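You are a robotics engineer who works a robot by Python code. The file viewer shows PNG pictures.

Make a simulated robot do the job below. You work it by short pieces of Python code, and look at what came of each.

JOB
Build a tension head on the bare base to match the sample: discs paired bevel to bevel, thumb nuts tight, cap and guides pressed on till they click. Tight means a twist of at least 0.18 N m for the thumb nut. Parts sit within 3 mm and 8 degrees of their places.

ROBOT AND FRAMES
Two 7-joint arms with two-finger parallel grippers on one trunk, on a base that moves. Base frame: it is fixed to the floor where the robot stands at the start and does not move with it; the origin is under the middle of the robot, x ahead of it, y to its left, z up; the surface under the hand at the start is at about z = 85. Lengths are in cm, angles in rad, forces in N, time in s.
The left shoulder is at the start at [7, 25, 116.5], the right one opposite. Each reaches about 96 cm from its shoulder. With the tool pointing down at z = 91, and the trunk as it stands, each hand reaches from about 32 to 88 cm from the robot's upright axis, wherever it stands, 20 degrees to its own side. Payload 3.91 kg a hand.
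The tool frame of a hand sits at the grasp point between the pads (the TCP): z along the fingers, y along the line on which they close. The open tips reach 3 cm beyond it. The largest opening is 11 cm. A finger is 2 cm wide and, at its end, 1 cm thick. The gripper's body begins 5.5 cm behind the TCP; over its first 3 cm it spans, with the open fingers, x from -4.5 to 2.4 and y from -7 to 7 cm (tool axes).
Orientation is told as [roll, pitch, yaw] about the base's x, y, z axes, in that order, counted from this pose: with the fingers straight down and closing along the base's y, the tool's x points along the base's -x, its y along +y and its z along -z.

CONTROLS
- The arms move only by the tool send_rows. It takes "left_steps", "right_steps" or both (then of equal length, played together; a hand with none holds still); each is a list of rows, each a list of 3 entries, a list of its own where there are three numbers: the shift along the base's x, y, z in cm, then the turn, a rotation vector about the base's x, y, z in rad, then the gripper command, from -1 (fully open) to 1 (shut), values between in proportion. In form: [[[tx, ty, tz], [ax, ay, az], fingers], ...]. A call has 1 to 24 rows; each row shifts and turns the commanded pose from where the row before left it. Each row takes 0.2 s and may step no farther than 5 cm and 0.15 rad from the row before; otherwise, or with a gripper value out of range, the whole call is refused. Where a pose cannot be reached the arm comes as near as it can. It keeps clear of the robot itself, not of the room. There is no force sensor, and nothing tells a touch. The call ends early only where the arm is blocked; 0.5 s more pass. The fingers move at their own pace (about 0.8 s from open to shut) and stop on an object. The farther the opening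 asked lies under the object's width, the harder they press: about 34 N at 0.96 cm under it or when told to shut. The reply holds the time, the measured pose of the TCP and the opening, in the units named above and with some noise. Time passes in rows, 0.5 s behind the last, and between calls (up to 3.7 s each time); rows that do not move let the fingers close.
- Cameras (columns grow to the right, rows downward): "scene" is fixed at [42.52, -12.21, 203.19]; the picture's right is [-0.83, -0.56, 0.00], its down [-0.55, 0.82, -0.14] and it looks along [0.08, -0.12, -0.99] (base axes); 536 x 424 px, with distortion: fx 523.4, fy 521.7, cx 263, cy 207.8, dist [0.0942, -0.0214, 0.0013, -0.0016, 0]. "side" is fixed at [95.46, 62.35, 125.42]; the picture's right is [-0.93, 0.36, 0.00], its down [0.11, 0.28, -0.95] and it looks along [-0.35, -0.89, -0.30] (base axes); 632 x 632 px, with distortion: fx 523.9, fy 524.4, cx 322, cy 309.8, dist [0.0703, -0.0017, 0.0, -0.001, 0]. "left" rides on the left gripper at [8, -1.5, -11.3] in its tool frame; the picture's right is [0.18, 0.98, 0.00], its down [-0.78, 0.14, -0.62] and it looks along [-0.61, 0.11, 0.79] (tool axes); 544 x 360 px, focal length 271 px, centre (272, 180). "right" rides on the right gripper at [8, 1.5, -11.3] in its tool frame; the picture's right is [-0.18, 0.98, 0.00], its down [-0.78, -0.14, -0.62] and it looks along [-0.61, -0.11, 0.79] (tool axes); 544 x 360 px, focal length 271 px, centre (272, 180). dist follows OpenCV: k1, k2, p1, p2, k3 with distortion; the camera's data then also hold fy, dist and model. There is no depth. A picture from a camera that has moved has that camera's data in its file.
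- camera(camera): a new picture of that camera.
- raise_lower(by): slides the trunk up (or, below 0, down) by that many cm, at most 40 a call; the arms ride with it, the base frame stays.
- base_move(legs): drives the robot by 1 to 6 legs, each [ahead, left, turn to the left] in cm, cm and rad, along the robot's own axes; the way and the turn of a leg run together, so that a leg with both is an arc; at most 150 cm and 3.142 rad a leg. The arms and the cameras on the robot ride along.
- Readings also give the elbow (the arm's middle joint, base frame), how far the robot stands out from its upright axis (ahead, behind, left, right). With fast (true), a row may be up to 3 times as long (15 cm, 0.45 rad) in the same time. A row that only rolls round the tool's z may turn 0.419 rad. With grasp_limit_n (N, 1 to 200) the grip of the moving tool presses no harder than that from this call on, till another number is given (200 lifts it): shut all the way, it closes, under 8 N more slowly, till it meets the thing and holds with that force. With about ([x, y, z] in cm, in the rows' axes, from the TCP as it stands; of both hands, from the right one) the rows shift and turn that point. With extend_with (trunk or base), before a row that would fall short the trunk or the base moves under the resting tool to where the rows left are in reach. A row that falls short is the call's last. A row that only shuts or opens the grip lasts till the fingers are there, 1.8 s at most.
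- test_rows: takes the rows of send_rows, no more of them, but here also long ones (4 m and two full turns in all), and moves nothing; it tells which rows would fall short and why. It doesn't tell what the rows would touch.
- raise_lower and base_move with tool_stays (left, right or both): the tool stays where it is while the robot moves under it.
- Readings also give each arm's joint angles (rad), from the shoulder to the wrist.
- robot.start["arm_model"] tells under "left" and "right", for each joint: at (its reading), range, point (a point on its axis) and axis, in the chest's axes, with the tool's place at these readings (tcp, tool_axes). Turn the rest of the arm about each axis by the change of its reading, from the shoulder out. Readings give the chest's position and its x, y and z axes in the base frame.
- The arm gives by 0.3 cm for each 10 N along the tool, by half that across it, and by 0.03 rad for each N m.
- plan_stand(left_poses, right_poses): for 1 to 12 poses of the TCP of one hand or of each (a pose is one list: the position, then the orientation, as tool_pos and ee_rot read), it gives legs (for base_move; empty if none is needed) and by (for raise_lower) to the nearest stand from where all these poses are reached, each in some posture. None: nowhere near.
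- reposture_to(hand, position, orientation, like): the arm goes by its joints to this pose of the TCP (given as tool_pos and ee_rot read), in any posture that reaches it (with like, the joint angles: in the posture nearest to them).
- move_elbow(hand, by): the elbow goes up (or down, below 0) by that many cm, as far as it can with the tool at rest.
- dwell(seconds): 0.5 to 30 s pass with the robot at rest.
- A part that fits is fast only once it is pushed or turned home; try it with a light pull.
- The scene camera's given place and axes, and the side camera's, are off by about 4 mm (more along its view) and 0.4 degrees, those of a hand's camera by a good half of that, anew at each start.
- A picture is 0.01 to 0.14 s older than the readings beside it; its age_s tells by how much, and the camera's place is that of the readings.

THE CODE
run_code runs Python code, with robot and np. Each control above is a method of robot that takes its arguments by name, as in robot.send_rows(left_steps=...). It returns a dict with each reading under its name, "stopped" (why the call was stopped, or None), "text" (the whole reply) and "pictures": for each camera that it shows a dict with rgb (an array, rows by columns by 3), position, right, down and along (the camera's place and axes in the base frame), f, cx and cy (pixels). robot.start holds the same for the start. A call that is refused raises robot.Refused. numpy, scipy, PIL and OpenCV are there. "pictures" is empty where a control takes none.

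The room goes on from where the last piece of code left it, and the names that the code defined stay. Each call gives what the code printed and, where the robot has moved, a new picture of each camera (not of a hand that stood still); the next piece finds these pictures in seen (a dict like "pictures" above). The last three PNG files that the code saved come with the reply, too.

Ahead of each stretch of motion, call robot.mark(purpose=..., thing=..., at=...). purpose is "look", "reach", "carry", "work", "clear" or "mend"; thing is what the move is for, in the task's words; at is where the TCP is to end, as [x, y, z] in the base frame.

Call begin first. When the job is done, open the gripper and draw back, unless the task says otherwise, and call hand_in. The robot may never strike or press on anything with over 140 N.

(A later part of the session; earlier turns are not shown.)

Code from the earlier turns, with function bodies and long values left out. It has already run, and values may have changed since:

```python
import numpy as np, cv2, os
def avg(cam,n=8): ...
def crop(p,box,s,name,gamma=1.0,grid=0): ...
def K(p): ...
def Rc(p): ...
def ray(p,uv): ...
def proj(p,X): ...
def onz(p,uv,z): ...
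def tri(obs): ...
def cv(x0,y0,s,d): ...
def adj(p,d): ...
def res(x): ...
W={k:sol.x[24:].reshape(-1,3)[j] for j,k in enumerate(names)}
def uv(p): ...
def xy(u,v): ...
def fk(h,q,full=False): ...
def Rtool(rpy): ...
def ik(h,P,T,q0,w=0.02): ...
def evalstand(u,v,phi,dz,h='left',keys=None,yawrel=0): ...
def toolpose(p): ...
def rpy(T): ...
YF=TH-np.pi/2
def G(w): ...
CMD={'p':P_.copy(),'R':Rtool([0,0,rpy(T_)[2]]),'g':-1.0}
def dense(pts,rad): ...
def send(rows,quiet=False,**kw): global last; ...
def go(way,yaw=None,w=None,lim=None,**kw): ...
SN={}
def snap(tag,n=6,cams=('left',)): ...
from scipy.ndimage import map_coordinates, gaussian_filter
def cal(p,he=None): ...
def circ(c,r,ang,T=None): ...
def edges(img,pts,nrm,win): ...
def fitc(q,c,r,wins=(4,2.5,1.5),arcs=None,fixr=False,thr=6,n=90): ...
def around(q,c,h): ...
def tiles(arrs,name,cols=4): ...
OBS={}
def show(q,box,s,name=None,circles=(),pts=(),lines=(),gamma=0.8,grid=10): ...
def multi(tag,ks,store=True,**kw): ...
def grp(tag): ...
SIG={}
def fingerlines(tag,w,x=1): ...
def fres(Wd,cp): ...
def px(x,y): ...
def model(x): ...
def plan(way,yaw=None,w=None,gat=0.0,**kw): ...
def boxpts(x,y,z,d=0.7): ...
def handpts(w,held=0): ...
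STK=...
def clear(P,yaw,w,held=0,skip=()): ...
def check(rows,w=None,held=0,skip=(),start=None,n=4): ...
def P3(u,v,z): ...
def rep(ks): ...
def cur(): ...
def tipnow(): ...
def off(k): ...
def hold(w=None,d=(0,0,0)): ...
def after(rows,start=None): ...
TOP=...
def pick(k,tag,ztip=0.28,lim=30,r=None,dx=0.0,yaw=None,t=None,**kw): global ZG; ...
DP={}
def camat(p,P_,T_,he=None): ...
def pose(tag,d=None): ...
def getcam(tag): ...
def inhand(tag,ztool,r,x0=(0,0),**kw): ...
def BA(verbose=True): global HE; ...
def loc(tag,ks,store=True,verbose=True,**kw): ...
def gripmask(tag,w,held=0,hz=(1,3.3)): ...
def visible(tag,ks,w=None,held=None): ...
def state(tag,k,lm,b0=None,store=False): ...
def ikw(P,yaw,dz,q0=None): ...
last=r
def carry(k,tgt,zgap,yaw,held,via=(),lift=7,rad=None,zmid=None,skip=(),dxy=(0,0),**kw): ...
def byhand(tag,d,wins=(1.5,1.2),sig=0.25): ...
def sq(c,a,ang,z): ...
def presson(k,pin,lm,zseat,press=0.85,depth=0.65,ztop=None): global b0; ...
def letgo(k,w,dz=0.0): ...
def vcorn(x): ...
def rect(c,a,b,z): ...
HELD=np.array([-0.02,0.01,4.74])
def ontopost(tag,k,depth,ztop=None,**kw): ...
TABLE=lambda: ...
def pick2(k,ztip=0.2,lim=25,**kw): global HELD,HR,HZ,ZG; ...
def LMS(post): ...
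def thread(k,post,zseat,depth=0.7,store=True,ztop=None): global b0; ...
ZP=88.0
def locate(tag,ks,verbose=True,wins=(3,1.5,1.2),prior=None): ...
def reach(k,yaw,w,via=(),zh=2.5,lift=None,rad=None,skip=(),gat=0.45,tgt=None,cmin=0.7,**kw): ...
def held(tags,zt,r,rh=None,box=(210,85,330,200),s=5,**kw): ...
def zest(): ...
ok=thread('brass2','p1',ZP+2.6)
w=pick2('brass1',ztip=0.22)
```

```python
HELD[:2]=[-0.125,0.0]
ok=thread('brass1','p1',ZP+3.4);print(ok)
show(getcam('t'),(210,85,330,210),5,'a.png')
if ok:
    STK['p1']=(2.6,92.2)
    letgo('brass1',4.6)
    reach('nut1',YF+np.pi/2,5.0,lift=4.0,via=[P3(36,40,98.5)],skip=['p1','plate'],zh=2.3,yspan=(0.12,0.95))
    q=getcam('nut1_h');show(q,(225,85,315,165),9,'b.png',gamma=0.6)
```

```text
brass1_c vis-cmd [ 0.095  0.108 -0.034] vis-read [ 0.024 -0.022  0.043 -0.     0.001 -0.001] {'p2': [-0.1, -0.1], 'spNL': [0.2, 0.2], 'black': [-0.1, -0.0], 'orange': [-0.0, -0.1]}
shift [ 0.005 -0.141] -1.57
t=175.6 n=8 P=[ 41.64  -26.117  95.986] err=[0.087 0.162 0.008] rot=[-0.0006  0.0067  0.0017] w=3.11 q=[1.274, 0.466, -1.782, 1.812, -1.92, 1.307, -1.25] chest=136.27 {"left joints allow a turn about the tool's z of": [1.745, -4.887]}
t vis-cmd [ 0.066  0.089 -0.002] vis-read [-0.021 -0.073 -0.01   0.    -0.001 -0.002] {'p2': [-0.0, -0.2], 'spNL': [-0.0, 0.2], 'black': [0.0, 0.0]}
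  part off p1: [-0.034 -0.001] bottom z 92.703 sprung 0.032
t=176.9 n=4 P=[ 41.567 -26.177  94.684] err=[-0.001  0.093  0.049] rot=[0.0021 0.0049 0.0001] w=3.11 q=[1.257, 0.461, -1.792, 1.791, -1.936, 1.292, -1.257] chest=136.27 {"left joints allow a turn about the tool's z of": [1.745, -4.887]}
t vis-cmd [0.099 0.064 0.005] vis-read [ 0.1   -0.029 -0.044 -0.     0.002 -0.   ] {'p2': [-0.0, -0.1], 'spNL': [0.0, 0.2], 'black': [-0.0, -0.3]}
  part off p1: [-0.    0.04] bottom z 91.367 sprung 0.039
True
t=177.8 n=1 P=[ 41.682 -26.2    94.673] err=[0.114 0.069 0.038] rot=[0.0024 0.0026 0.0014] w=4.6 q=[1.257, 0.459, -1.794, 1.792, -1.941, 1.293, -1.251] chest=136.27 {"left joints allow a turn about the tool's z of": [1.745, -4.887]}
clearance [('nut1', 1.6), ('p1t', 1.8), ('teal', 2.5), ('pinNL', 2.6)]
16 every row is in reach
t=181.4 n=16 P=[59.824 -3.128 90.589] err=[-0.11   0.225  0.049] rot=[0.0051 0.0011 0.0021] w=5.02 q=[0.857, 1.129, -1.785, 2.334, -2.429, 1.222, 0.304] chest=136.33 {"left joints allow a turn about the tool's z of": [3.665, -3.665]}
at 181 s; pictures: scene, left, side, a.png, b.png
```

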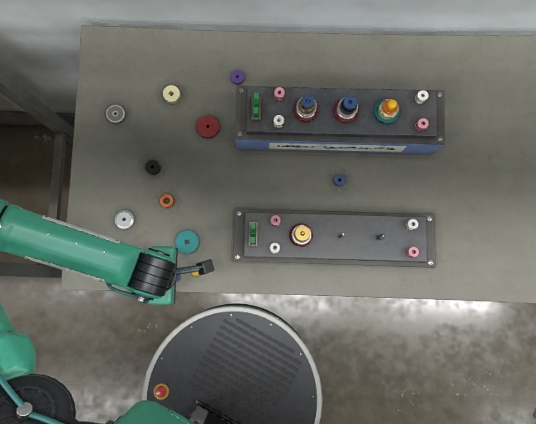

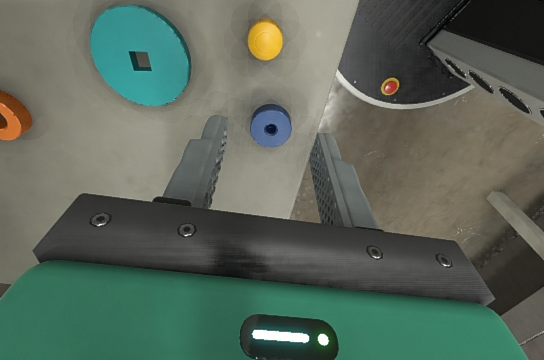

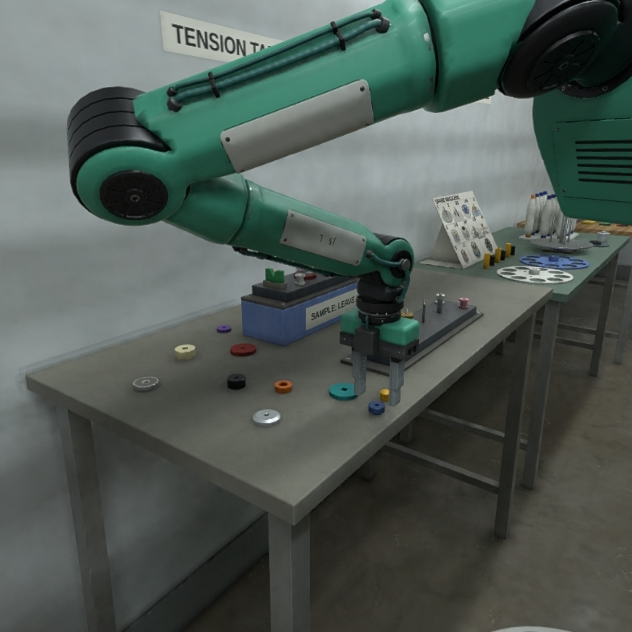

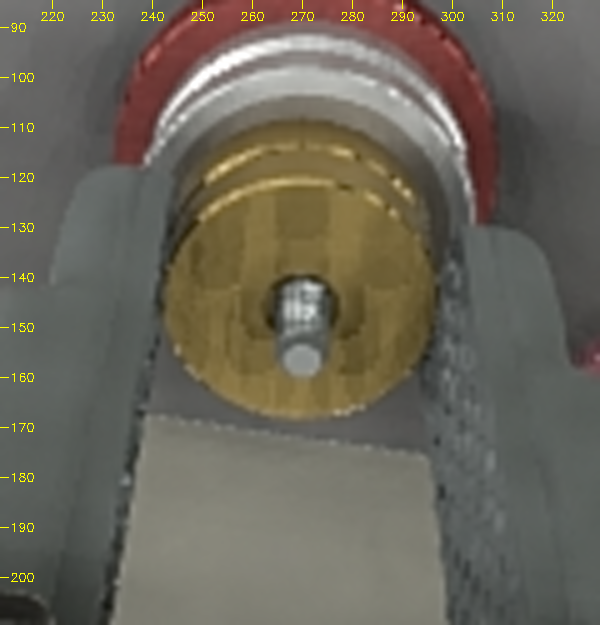

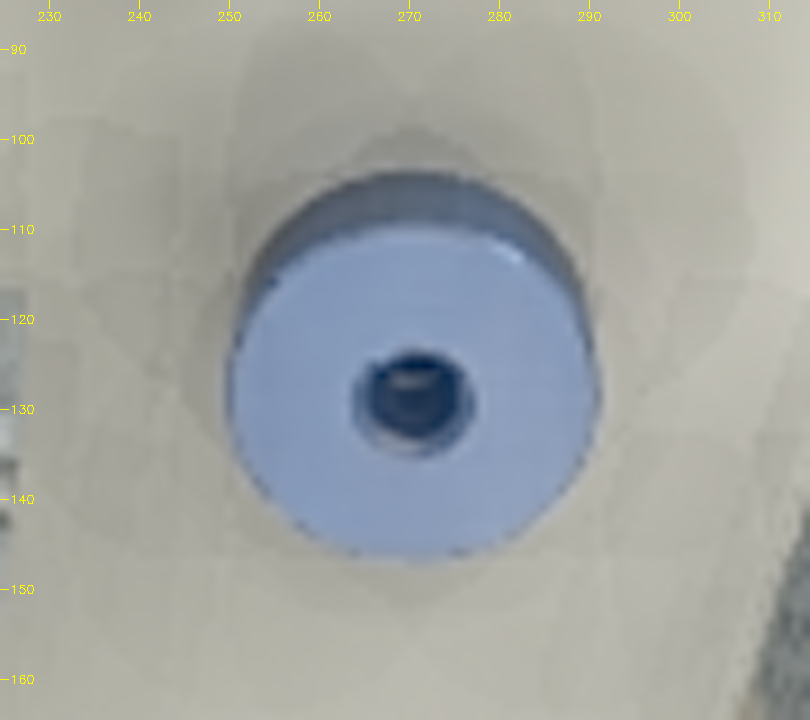

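```python
HR=0;loc('nut1_h',['teal','cap','nut1'],store=True)
TOP['nut1']=TOP['nut2']=1.4
w=pick2('nut1',ztip=0.3,lim=18)
YN=YF+3.7
if 2.3<w<2.7 and carry('nut1','p1',2.4,YN,1.3,lift=6,via=[P3(38,40,99.5)],zmid=101,rad=[4,8,2.5],skip=['p1t'],yspan=(0.1,1.0)):
    o=held(['nut1_g','nut1_c'],HELD[2]-1.4,1.3,0.43)
```

```text
nut1_h vis-cmd [0.106 0.125 0.073] vis-read [ 0.216 -0.1    0.024 -0.    -0.     0.001] {'teal': [0.1, 0.3], 'cap': [-0.1, -0.7], 'nut1': [-0.1, 0.2]}
nut1_h vis-cmd [0.106 0.125 0.073] vis-read [ 0.216 -0.1    0.024 -0.    -0.     0.001] {'nut1': [-0.1, 0.2], 'teal': [0.1, 0.3], 'cap': [-0.1, -0.7]}
nut1 in tool [0.012 0.01  4.24 ] r 1.304 z 90.6 90.586
t=184.2 n=7 P=[59.919 -3.263 88.181] err=[ 0.001  0.088 -0.019] rot=[-0.0004 -0.0027  0.0028] w=2.48 q=[0.831, 1.094, -1.81, 2.272, -2.471, 1.183, 0.312] chest=136.65 {"left joints allow a turn about the tool's z of": [3.665, -3.665]}
ZG 88.2325279252847 w 2.48
clearance [('teal', 2.5), ('cap', 2.7), ('p1', 3.6), ('vguide', 4.8)]
20 every row is in reach
t=188.6 n=20 P=[ 41.787 -26.359  98.947] err=[ 0.162  0.041 -0.096] rot=[-0.0001  0.0029  0.0012] w=2.48 q=[0.932, 0.463, -1.299, 1.85, -2.129, 1.679, 2.306] chest=136.5 {"left joints allow a turn about the tool's z of": [5.411, -1.047]}
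nut1_g [(array([ 0.019, -0.014,  1.872]), 1.303, 0.27), (array([-0.025,  0.009,  1.873]), 0.428, 0.11)]
nut1_c [(array([0.014, 0.021, 1.873]), 1.281, 0.29), (array([-0.01 ,  0.011,  1.872]), 0.427, 0.09)]
at 189 s; pictures: scene, left, side, a.png
```

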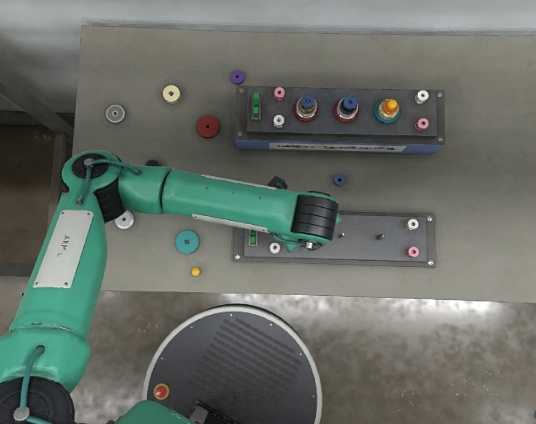

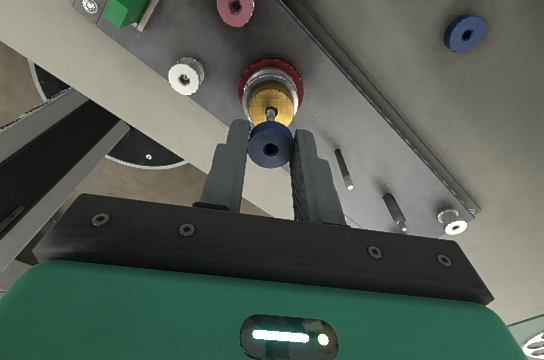

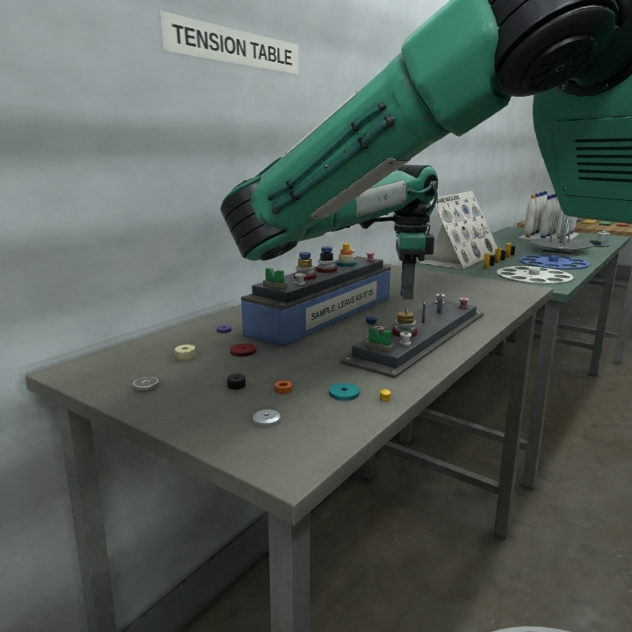

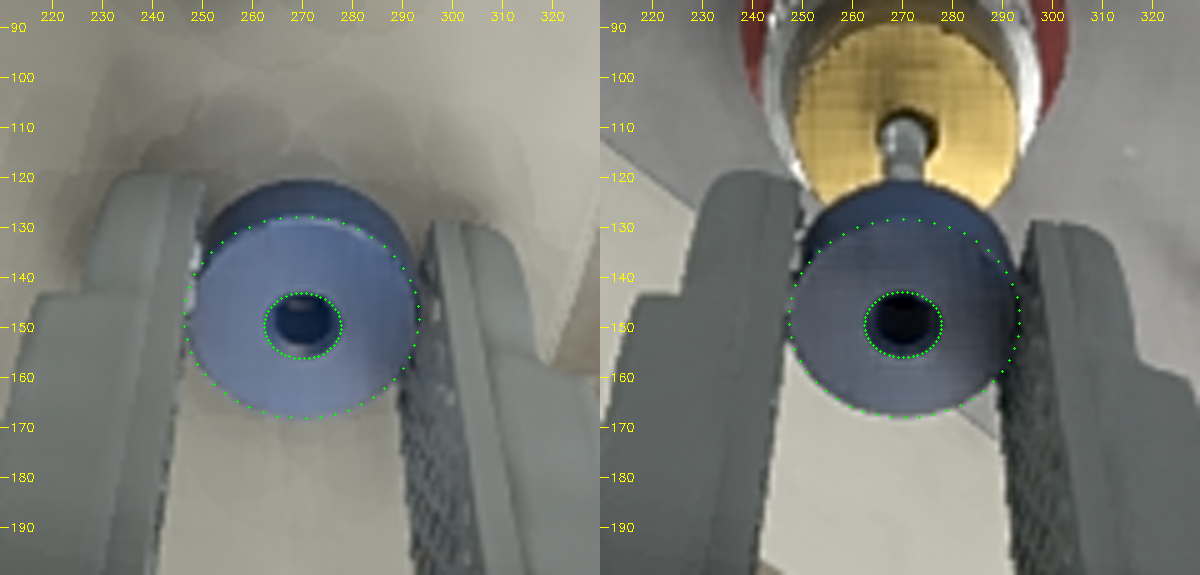

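```python
print(last['left_elbow'])
HELD[:2]=[0.0,0.005]
ks=visible('nut1_c',LMS('p1'));print(ks)
P_,T_,q=loc('nut1_c',ks)
T=multi('nut1_c',ks,store=False,wins=(1.5,1.2));tiles(T,'a.png',4)
for t in['red1_c','discU2_c']: pass
keep={'start','stand','up','pinkF_c','pinkF_a','whiteF_c','whiteN_c','pinkN_c','green_c','green_h','red1_c','brass1_c','discU2_h','nut1_h','nut1_c','scene','side','right'}
for kk in [kk for kk in OBS if kk[0] not in keep]: OBS.pop(kk)
SIG[('nut1_h','cap')]=0.8
import time;t0=time.time();sd=BA();print(time.time()-t0)
rep(['p1','p2','p3','spFL','spNL','spFR','teal','cream','cap'])
P_,T_=pose('nut1_c');print(P_-CMD['p'],uv(P_+T_@HELD-W['p1']))
```

```text
[75.14, -10.54, 115.0]
['spNL', 'nut2']
nut1_c vis-cmd [ 0.045  0.138 -0.108] vis-read [-0.117  0.097 -0.012  0.001  0.     0.001] {'spNL': [0.0, 0.1], 'nut2': [-0.1, -0.1]}
nut1_c spNL [ 0.01  -0.003] r 1.086 rms 0.19 90 [183.33  79.41]
nut1_c nut2 [-0.008 -0.006] r 1.279 rms 0.15 90 [466.54  34.95]
HE [ 0.1661 -0.0209  0.3498 -0.0012  0.0002 -0.0021] sd [0.0228 0.026  0.0444 0.0013 0.0011 0.0011] in tool [-0.166  0.199  0.288] table 84.94871624117116
brass1_c rms 0.05 [ 0.034 -0.014  0.039  0.     0.    -0.   ] []
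discU2_h rms 0.07 [-0.056 -0.106  0.028  0.001 -0.001 -0.   ] []
green_c rms 0.12 [-0.019 -0.05  -0.008 -0.    -0.001 -0.   ] []
green_h rms 0.03 [ 0.031  0.033  0.018  0.    -0.    -0.   ] []
nut1_c rms 0.03 [-0.097  0.078 -0.021  0.001  0.     0.001] []
nut1_h rms 0.26 [ 0.23  -0.083  0.015 -0.    -0.     0.   ] [('cap', [-0.3, -0.6])]
pinkF_a rms 0.1 [-0.069  0.11  -0.022  0.     0.001  0.   ] []
pinkF_c rms 0.14 [-0.003  0.062 -0.006 -0.     0.001 -0.   ] []
pinkN_c rms 0.11 [-0.053 -0.051 -0.068  0.    -0.    -0.001] []
red1_c rms 0.06 [-0.091 -0.064 -0.1   -0.001  0.001  0.   ] []
right rms 0.16  []
scene rms 0.11  []
side rms 0.16  [('cap', [0.2, 0.5])]
stand rms 0.04 [0.    0.053 0.012 0.    0.    0.001] []
start rms 0.08 [ 0.004  0.06   0.015  0.    -0.     0.   ] []
up rms 0.07 [ 0.134  0.05  -0.046 -0.    -0.002  0.002] []
whiteF_c rms 0.06 [-0.012 -0.026  0.088  0.001  0.     0.001] []
whiteN_c rms 0.07 [ 0.169 -0.06   0.016 -0.     0.    -0.001] []
3.7939045429229736
p1 [21.21  44.496] 93.372 [0.034 0.044 0.068]
p2 [12.69  44.519] 93.352 [0.039 0.043 0.061]
p3 [ 4.195 44.501] 92.715 [0.048 0.049 0.068]
spFL [26.903 47.484] 90.187 [0.038 0.05  0.083]
spNL [26.9  41.49] 90.166 [0.035 0.035 0.067]
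spFR [-2.878 47.528] 90.15 
teal [46.472 42.558] 85.761 [0.051 0.042 0.069]
cream [51.581 76.782] 86.749 [0.084 0.083 0.075]
cap [44.151 36.   ] 86.346 [0.056 0.045 0.086]
[ 0.06488616  0.11835736 -0.11641771] [-0.04519945  0.01969462]
at 189 s; pictures: a.png
```

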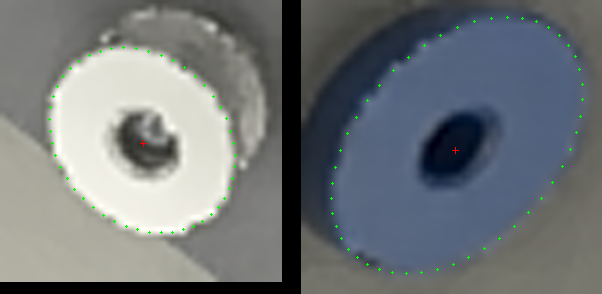

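```python
for a,b_ in(('spFR','pinFR'),('spNR','pinNR')): W[a]=np.r_[W[b_][:2],90.17]
W['p1t']=W['p1'].copy()
robot.mark(purpose='carry',thing='thumb nut onto its thread',at=[*W['p1'][:2].round(1).tolist(),96.2])
rows,b0=ontopost('nut1_c','p1',0.5)
send(rows);dz,b=state('t','p1',LMS('p1'),b0)
show(getcam('t'),(210,85,330,210),5,'a.png',gamma=0.6)
```

```text
shift [ 0.045 -0.02 ] -2.28
t=190.5 n=8 P=[ 41.672 -26.26   96.283] err=[0.019 0.1   0.022] rot=[-0.0025  0.0017 -0.0014] w=2.48 q=[0.901, 0.461, -1.321, 1.817, -2.166, 1.635, 2.286] chest=136.5 {"left joints allow a turn about the tool's z of": [5.411, -1.047]}
t vis-cmd [0.06  0.118 0.031] vis-read [ 0.041  0.018  0.009 -0.    -0.    -0.   ] {'spNL': [-0.0, -0.0], 'nut2': [0.0, 0.0]}
  part off p1: [-0.    -0.007] bottom z 93.02 sprung 0.148
at 191 s; pictures: scene, left, side, a.png
```

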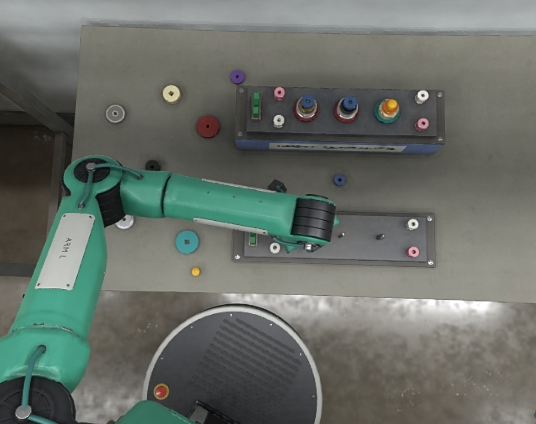

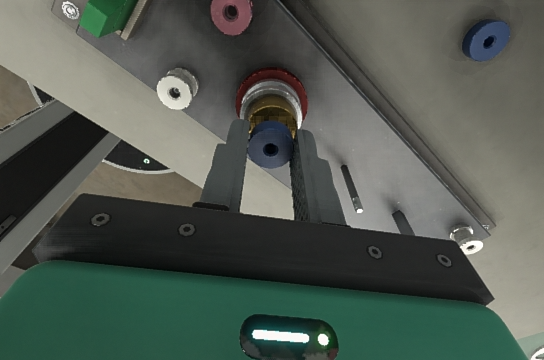

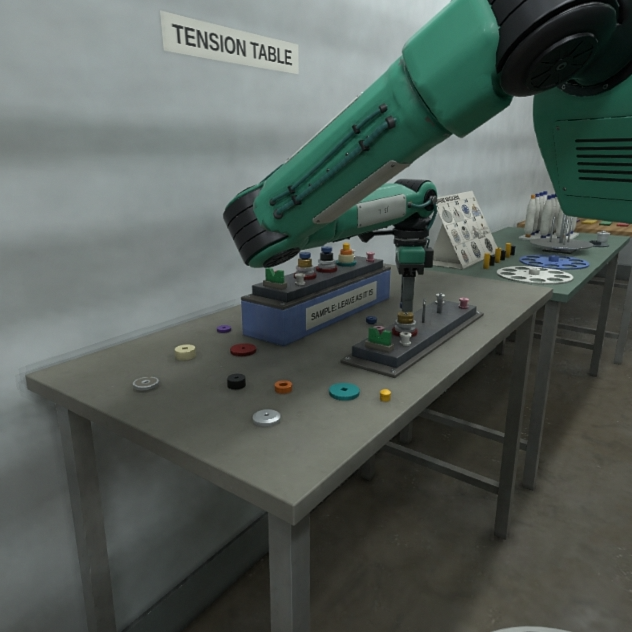

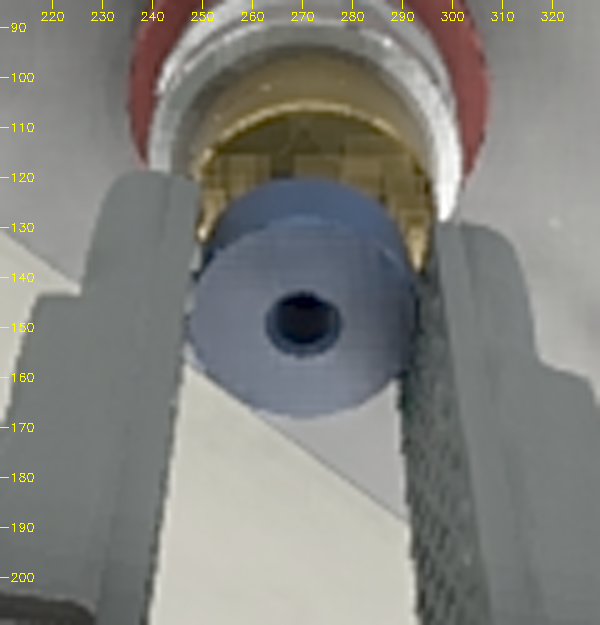

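```python
send([[[0,0,-0.12],[0,0,0],1.0],[[0,0,-0.1],[0,0,0],1.0]]);dz,b=state('t','p1',LMS('p1'),b0)
```

```text
t=191.2 n=2 P=[ 41.677 -26.251  96.   ] err=[ 0.024  0.108 -0.041] rot=[0.001  0.0014 0.0009] w=2.48 q=[0.899, 0.459, -1.323, 1.812, -2.169, 1.632, 2.285] chest=136.5 {"left joints allow a turn about the tool's z of": [5.411, -1.047]}
t vis-cmd [0.042 0.136 0.012] vis-read [ 0.018  0.028  0.052 -0.     0.    -0.   ] {'spNL': [-0.1, -0.0], 'nut2': [0.0, 0.1]}
  part off p1: [-0.017 -0.027] bottom z 92.78 sprung 0.128
at 191 s; pictures: scene, side
```

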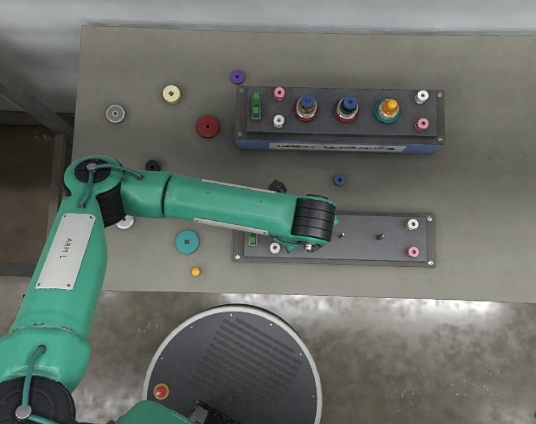

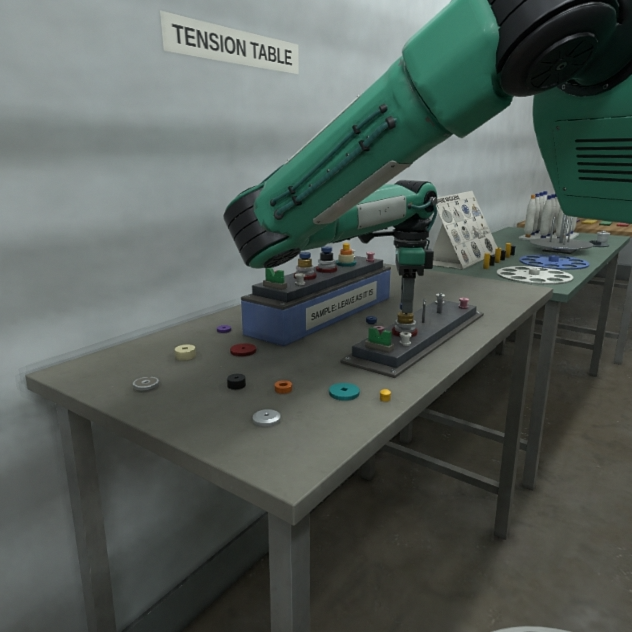

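```python
b0=np.array([0,0,0.02])
send([[[0,0,-d],[0,0,0],1.0] for d in(0.2,0.2,0.15)]);dz,b=state('t','p1',LMS('p1'),b0)
show(getcam('t'),(210,85,330,210),5,'a.png',gamma=0.6)
```

```text
t=192.0 n=3 P=[ 41.578 -26.321  95.745] err=[-0.074  0.038  0.254] rot=[-0.0025  0.0014 -0.001 ] w=2.48 q=[0.895, 0.457, -1.323, 1.805, -2.171, 1.625, 2.281] chest=136.63 {"left joints allow a turn about the tool's z of": [5.411, -1.222]}
t vis-cmd [0.039 0.08  0.338] vis-read [ 0.114  0.042  0.084 -0.    -0.     0.   ] {'spNL': [-0.1, 0.0], 'nut2': [0.0, -0.0]}
  part off p1: [-0.038  0.013] bottom z 92.557 sprung 0.318
at 192 s; pictures: scene, side, a.png
```

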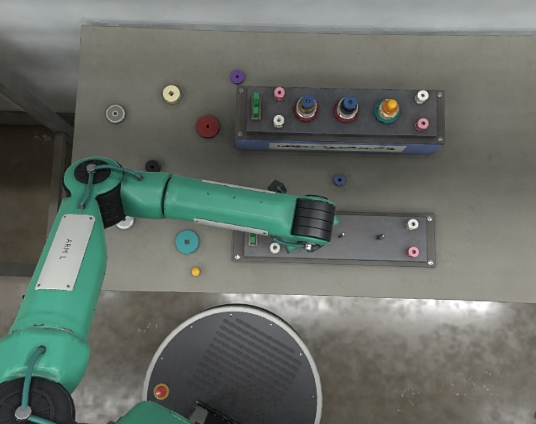

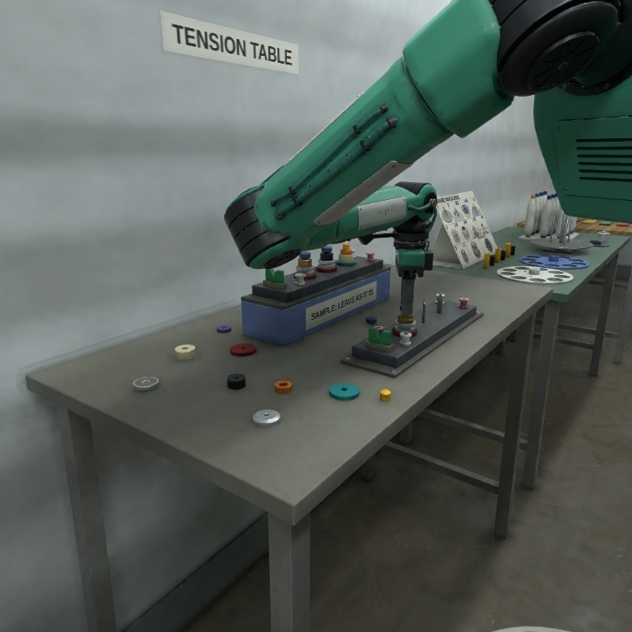

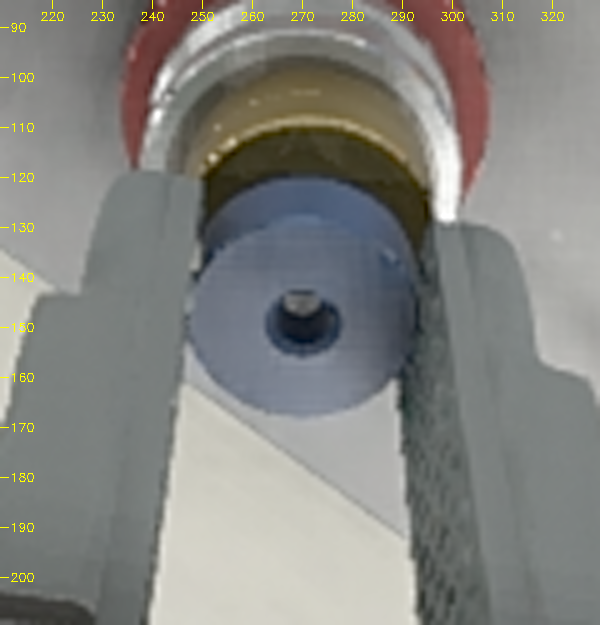

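```python
def turn(a,dz=0.0,step=0.22):
    n=max(2,int(np.ceil(abs(a)/step))+1);w_=np.ones(n);w_[0]=w_[-1]=0.5;w_/=w_.sum()
    return [[[0,0,float(dz*x)] ,[0,0,float(a*x)],CMD['g']] for x in w_]
def nutstate(post,tag='t'):
    dz,b=state(tag,post,LMS(post),b0);P_,T_=pose(tag);e=(rpy(T_)[2]-CMD['yaw']+np.pi)%(2*np.pi)-np.pi
    e2=(last['left_ee_rot'][2]-CMD['yaw']+np.pi)%(2*np.pi)-np.pi
    print('  yaw lag',round(e,4),'reading',round(e2,4),'turned',round(YS-CMD['yaw'],2));return b[2],e
_send=send
def send(rows,quiet=False,**kw): return _send(rows,quiet,**kw)
YS=CMD['yaw']
robot.mark(purpose='work',thing='turn the thumb nut tight',at=[*W['p1'][:2].round(1).tolist(),95.5])
send(turn(-2.6));nutstate('p1')
show(getcam('t'),(210,85,330,210),5,'a.png',gamma=0.6)
```

```text
t=195.0 n=13 P=[ 41.688 -26.182  95.675] err=[0.035 0.177 0.184] rot=[0.0012 0.0034 0.0034] w=2.48 q=[1.203, 0.478, -1.703, 1.803, -1.965, 1.36, -0.178] chest=136.64 {"left joints allow a turn about the tool's z of": [2.793, -3.84]}
t vis-cmd [0.065 0.127 0.227] vis-read [ 0.03  -0.05   0.044 -0.    -0.     0.   ] {'nut2': [-0.0, 0.0]}
  part off p1: [-0.003 -0.028] bottom z 92.446 sprung 0.207
  yaw lag 0.0035 reading 0.0023 turned 2.6
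at 195 s; pictures: scene, left, side, a.png
```

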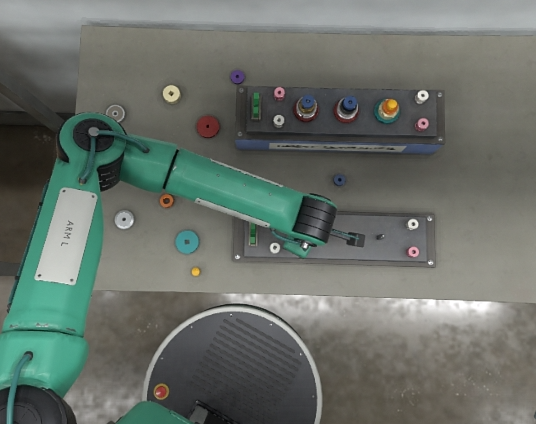

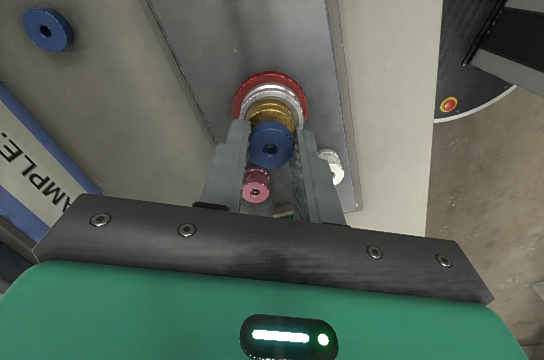

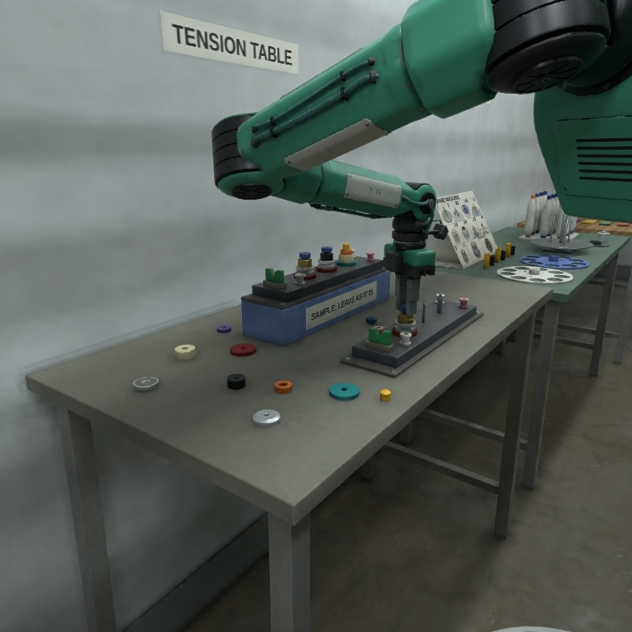

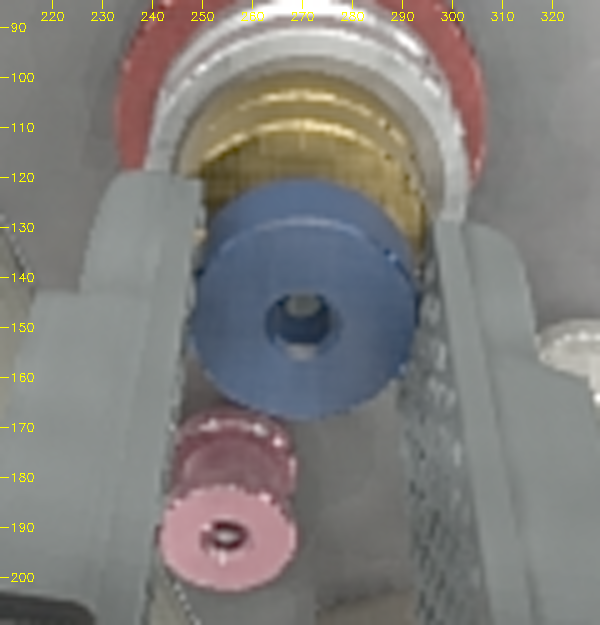

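```python
SN['n1']=SN['t'];DP['n1']=DP['t']
send(turn(-2.55,-0.05));nutstate('p1')
show(getcam('t'),(210,85,330,210),5,'a.png',gamma=0.6)
```

```text
t=197.9 n=13 P=[ 41.801 -26.262  95.678] err=[0.149 0.097 0.237] rot=[-0.001   0.0038  0.0065] w=2.48 q=[1.415, 0.421, -1.969, 1.801, -1.834, 1.164, -2.649] chest=136.55 {"left joints allow a turn about the tool's z of": [0.349, -6.283]}
t vis-cmd [0.042 0.088 0.235] vis-read [-0.107 -0.009 -0.002 -0.     0.    -0.   ] {'spFL': [-0.0, 0.0]}
  part off p1: [-0.026  0.005] bottom z 92.404 sprung 0.215
  yaw lag 0.0064 reading 0.0053 turned 5.15
at 198 s; pictures: scene, left, side, a.png
```

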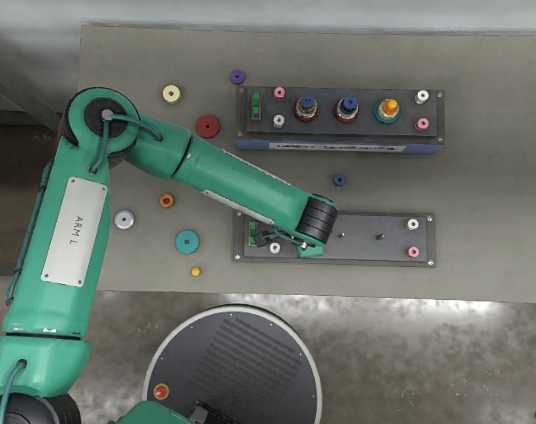

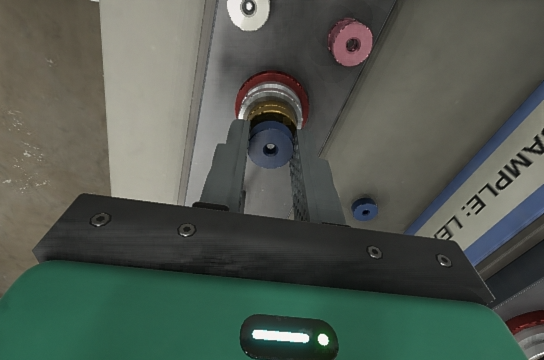

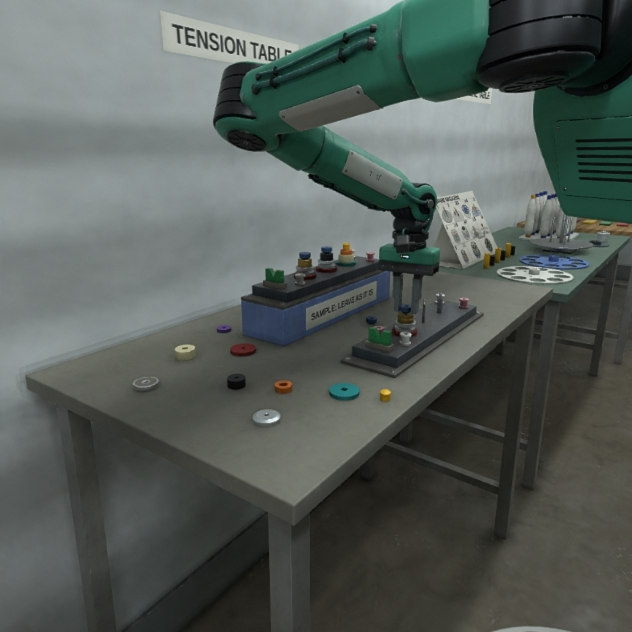

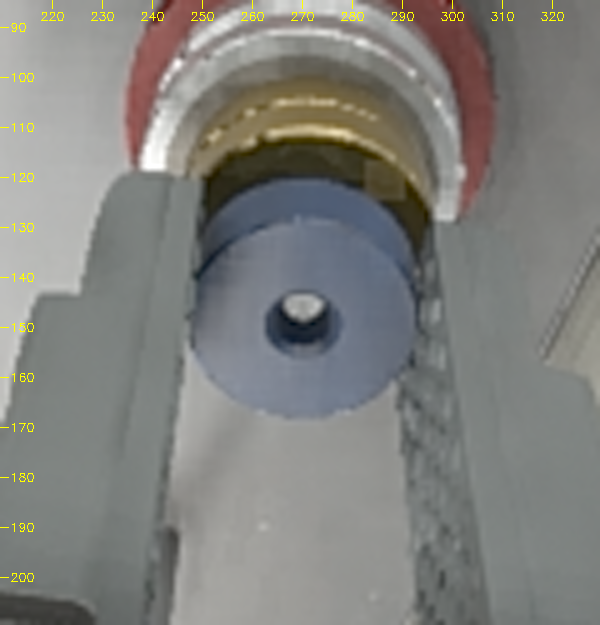

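```python
SN['n2']=SN['t'];DP['n2']=DP['t']
def rewind(a,lim,up=0.0,w=5.0):
    g=G(w);rows=[[[0,0,up],[0,0,0],CMD['g']]] if up else []
    rows+=[[[0,0,0],[0,0,0],g]]
    n=int(np.ceil(a/0.41))+1;w_=np.ones(n);w_[0]=w_[-1]=0.5;w_/=w_.sum()
    rows+=[[[0,0,0],[0,0,float(a*x)],g] for x in w_]+[[[0,0,0],[0,0,0],g],[[0,0,0],[0,0,0],1.0]]
    return send(rows,grasp_limit_n=lim)
robot.mark(purpose='work',thing='turn the thumb nut tight',at=[*W['p1'][:2].round(1).tolist(),95.5])
rewind(5.1,18,0.18);YS=CMD['yaw'];nutstate('p1');SN['n3']=SN['t'];DP['n3']=DP['t']
send(turn(-2.6,-0.2));nutstate('p1');SN['n4']=SN['t'];DP['n4']=DP['t']
tiles([show(getcam(t),(245,118,295,172),7,None,gamma=0.6) for t in('n1','n2','n3','n4')],'a.png')
```

```text
t=203.1 n=18 P=[ 41.757 -26.311  95.735] err=[0.105 0.048 0.113] rot=[-0.0006 -0.0007  0.0056] w=2.49 q=[0.915, 0.468, -1.351, 1.806, -2.157, 1.602, 2.244] chest=136.5 {"left joints allow a turn about the tool's z of": [5.411, -1.222]}
t vis-cmd [0.139 0.062 0.017] vis-read [ 0.035  0.014 -0.096 -0.     0.    -0.001] {'spNL': [0.0, -0.2], 'nut2': [-0.0, 0.1]}
  part off p1: [0.026 0.078] bottom z 92.366 sprung -0.003
  yaw lag 0.0043 reading 0.0023 turned 0.0
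t=206.1 n=13 P=[ 41.558 -26.311  95.566] err=[-0.095  0.048  0.144] rot=[-0.0038  0.0036 -0.0056] w=2.48 q=[1.208, 0.475, -1.716, 1.806, -1.972, 1.351, -0.227] chest=136.51 {"left joints allow a turn about the tool's z of": [2.793, -3.84]}
t vis-cmd [-0.014  0.127  0.17 ] vis-read [ 0.081  0.08   0.026 -0.    -0.     0.001] {'spFL': [0.1, -0.1], 'nut2': [-0.1, 0.2]}
  part off p1: [-0.078 -0.056] bottom z 92.319 sprung 0.15
  yaw lag -0.0042 reading -0.0037 turned 2.6
at 206 s; pictures: scene, left, side, a.png
```

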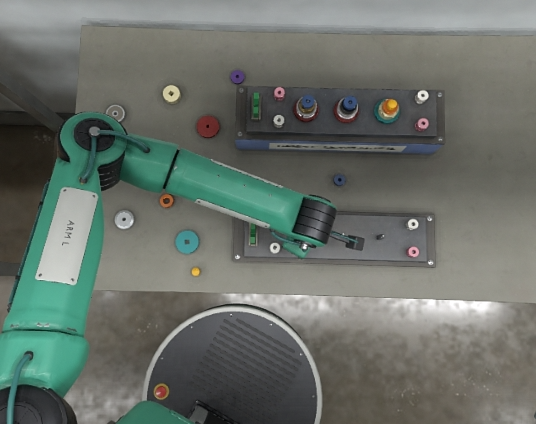

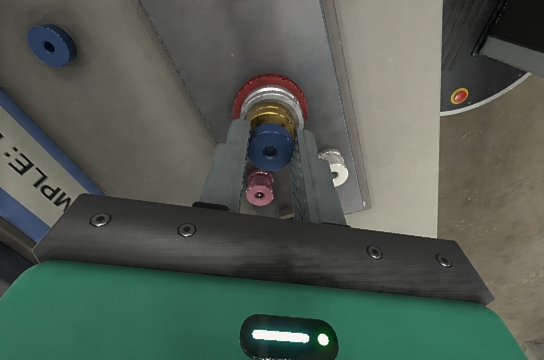

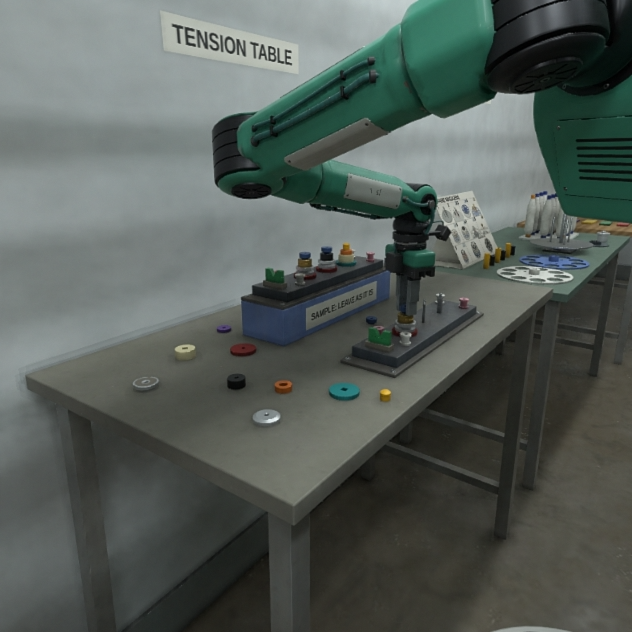

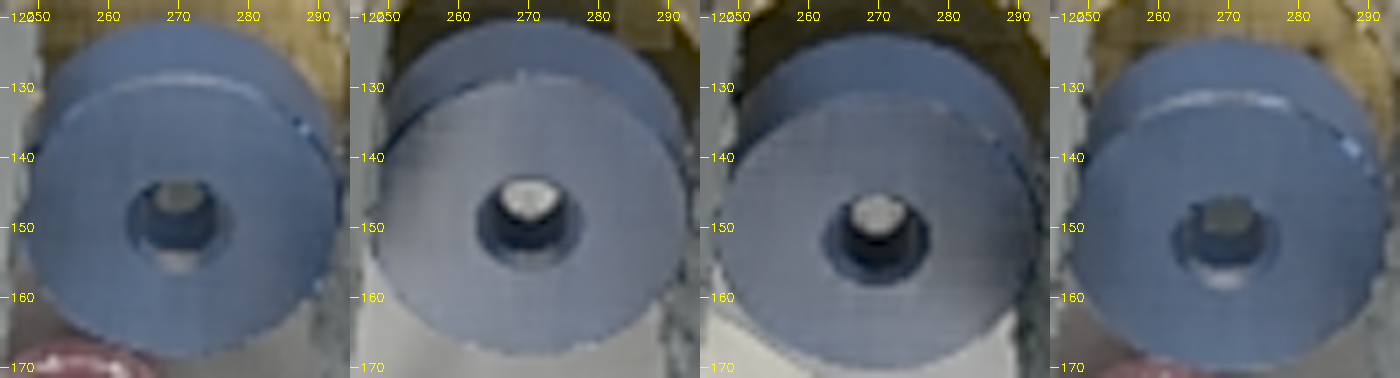

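```python
snap('t',10,('side',));qd2=getcam('t_side')
def stackl(c,zs):
    return [(np.r_[c[:2],z],r) for z,r in zs]
c1=W['Sn1'];zs=W['Sn1'][2]
a=show(getcam('side'),(285,243,325,288),16,None,gamma=0.6);b=show(qd2,(385,298,425,343),16,None,gamma=0.6)
tiles([a,b],'a.png')
for z in(93.6,93.77,92.2,88.8): print(z,proj(qd2,np.r_[W['p1'][:2],z]).round(1),proj(qd2,np.r_[c1[:2],z+8.04]).round(1))
tiles([show(getcam('stand'),(272,132,304,164),16,None,gamma=0.6),show(getcam('stand'),(215,146,247,178),16,None,gamma=0.6),show(getcam('right'),(121,146,153,178),16,None,gamma=0.6)],'b.png')
```

```text
93.6 [405.7 306.7] [304.6 252.4]
93.77 [405.8 305.9] [304.6 251.6]
92.2 [405.4 313.2] [304.7 258.5]
88.8 [404.5 328.9] [304.8 273. ]
at 206 s; pictures: a.png, b.png
```

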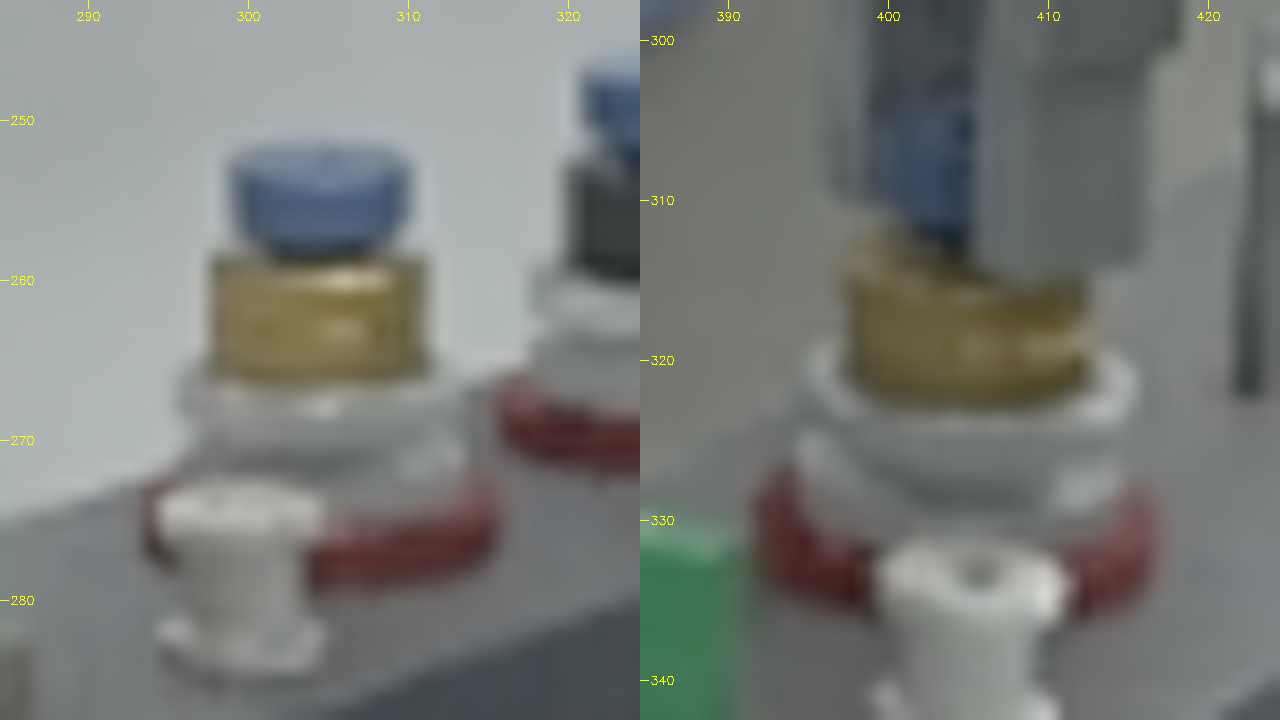

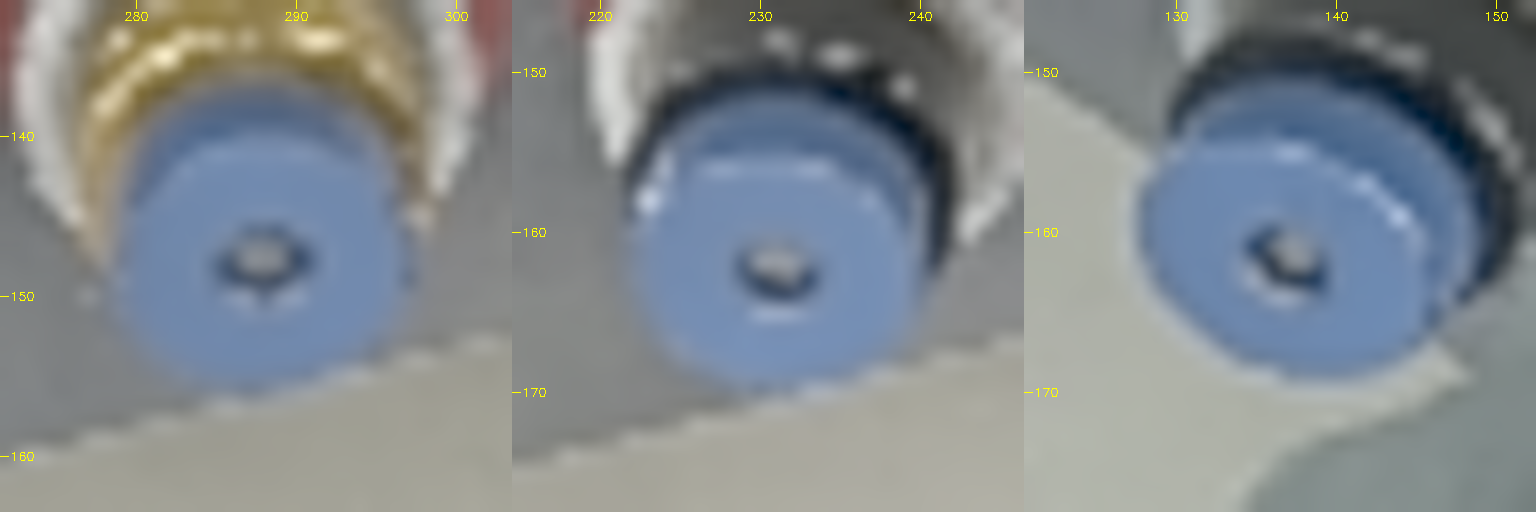

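```python
SN['n4']=avg('left',30)
def rect_top(tag,zt=1.87,x0=(-0.05,0),r=1.3,N=300):
    f=inhand(tag,zt,r,x0,wins=(2.5,1.5,1.2));P_,T_=pose(tag);q=getcam(tag)
    g=np.linspace(-1.5,1.5,N);X,Y=np.meshgrid(g,g);pts=f['c']+np.stack([-Y.ravel(),X.ravel(),0*X.ravel()],1)@T_.T
    u_=proj(q,pts);im=np.asarray(SN[tag]['rgb'],float).mean(2);I=map_coordinates(im,[u_[:,1],u_[:,0]],order=3).reshape(N,N)
    m=(np.hypot(X,Y)<1.2)&(np.hypot(X,Y)>0.5);lp=gaussian_filter(I*m,22)/np.maximum(gaussian_filter(m*1.0,22),1e-3)
    H=np.where(m,(I/lp-1),0);print(tag,f['t'].round(3),round(f['r'],3),H[m].std())
    return np.repeat(np.clip(128+H*2500,0,255).astype(np.uint8)[...,None],3,2)
tiles([rect_top(t) for t in('nut1_g','nut1_c','n1','n2','n3','n4')],'a.png',3)
```

```text
nut1_g [ 0.017 -0.017  1.87 ] 1.301 0.029412793811868555
nut1_c [0.004 0.019 1.87 ] 1.273 0.07568367669006734
n1 [-0.032  0.003  1.87 ] 1.261 0.044261291110924014
n2 [-0.03 -0.    1.87] 1.266 0.06338540775840334
n3 [-0.14   0.016  1.87 ] 1.306 0.06599439909710078
n4 [-0.139  0.005  1.87 ] 1.31 0.045797403664558554
at 206 s; pictures: a.png
```

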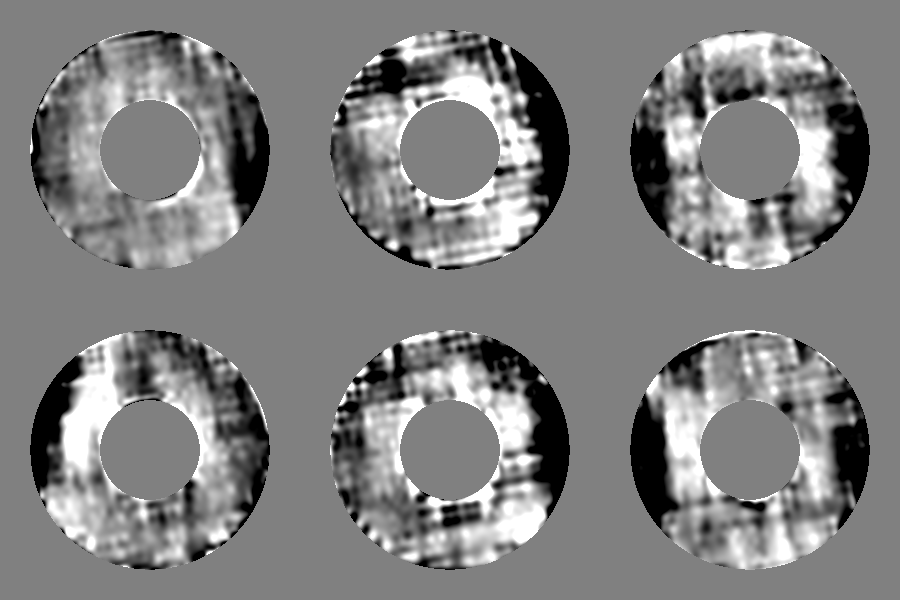

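```python
def turn2(a,post,e,dz=0.0,step=0.145,bias=(0.06,0.115)):
    n=max(2,int(np.ceil(abs(a)/step))+1);w_=np.ones(n);w_[0]=w_[-1]=0.5;w_/=w_.sum();rows=[];P=CMD['p'].copy();y=CMD['yaw']
    for i,x in enumerate(w_):
        y+=a*x;t=W[post]-Rtool([0,0,y])@np.array([e[0],e[1],0])-[bias[0],bias[1],0];d=t-P;d[2]=dz*min(1,1/min(n,4))*(i<min(n,4))
        if i<2: d[:2]*=0.5
        P=P+d;rows.append([d.tolist(),[0,0,float(a*x)],CMD['g']])
    return rows
HELD[:2]=[-0.14,0.005]
send(turn2(-1.25,'p1',HELD,-0.15),grasp_limit_n=25);nutstate('p1');SN['n5']=SN['t'];DP['n5']=DP['t']
f=inhand('n5',1.87,1.3,HELD[:2],wins=(2.5,1.5,1.2));print(f['t'],f['r'])
tiles([show(getcam(t),(245,118,295,172),7,None,gamma=0.6) for t in('n2','n3','n4','n5')],'a.png')
```

```text
t=208.3 n=10 P=[ 41.769 -26.137  95.55 ] err=[0.16  0.096 0.279] rot=[-0.0006 -0.0026  0.0031] w=2.47 q=[1.326, 0.45, -1.862, 1.808, -1.899, 1.248, -1.424] chest=136.35 {"left joints allow a turn about the tool's z of": [1.571, -5.061]}
t vis-cmd [0.09  0.077 0.236] vis-read [-0.069 -0.019 -0.043 -0.     0.     0.001] {'p2': [0.0, 0.1], 'spNL': [-0.1, -0.1]}
  part off p1: [0.001 0.056] bottom z 92.235 sprung 0.216
  yaw lag 0.0037 reading 0.0023 turned 3.85
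[-0.15217803  0.01639486  1.87002057] 1.3034558552824844
at 208 s; pictures: scene, left, side, a.png
```

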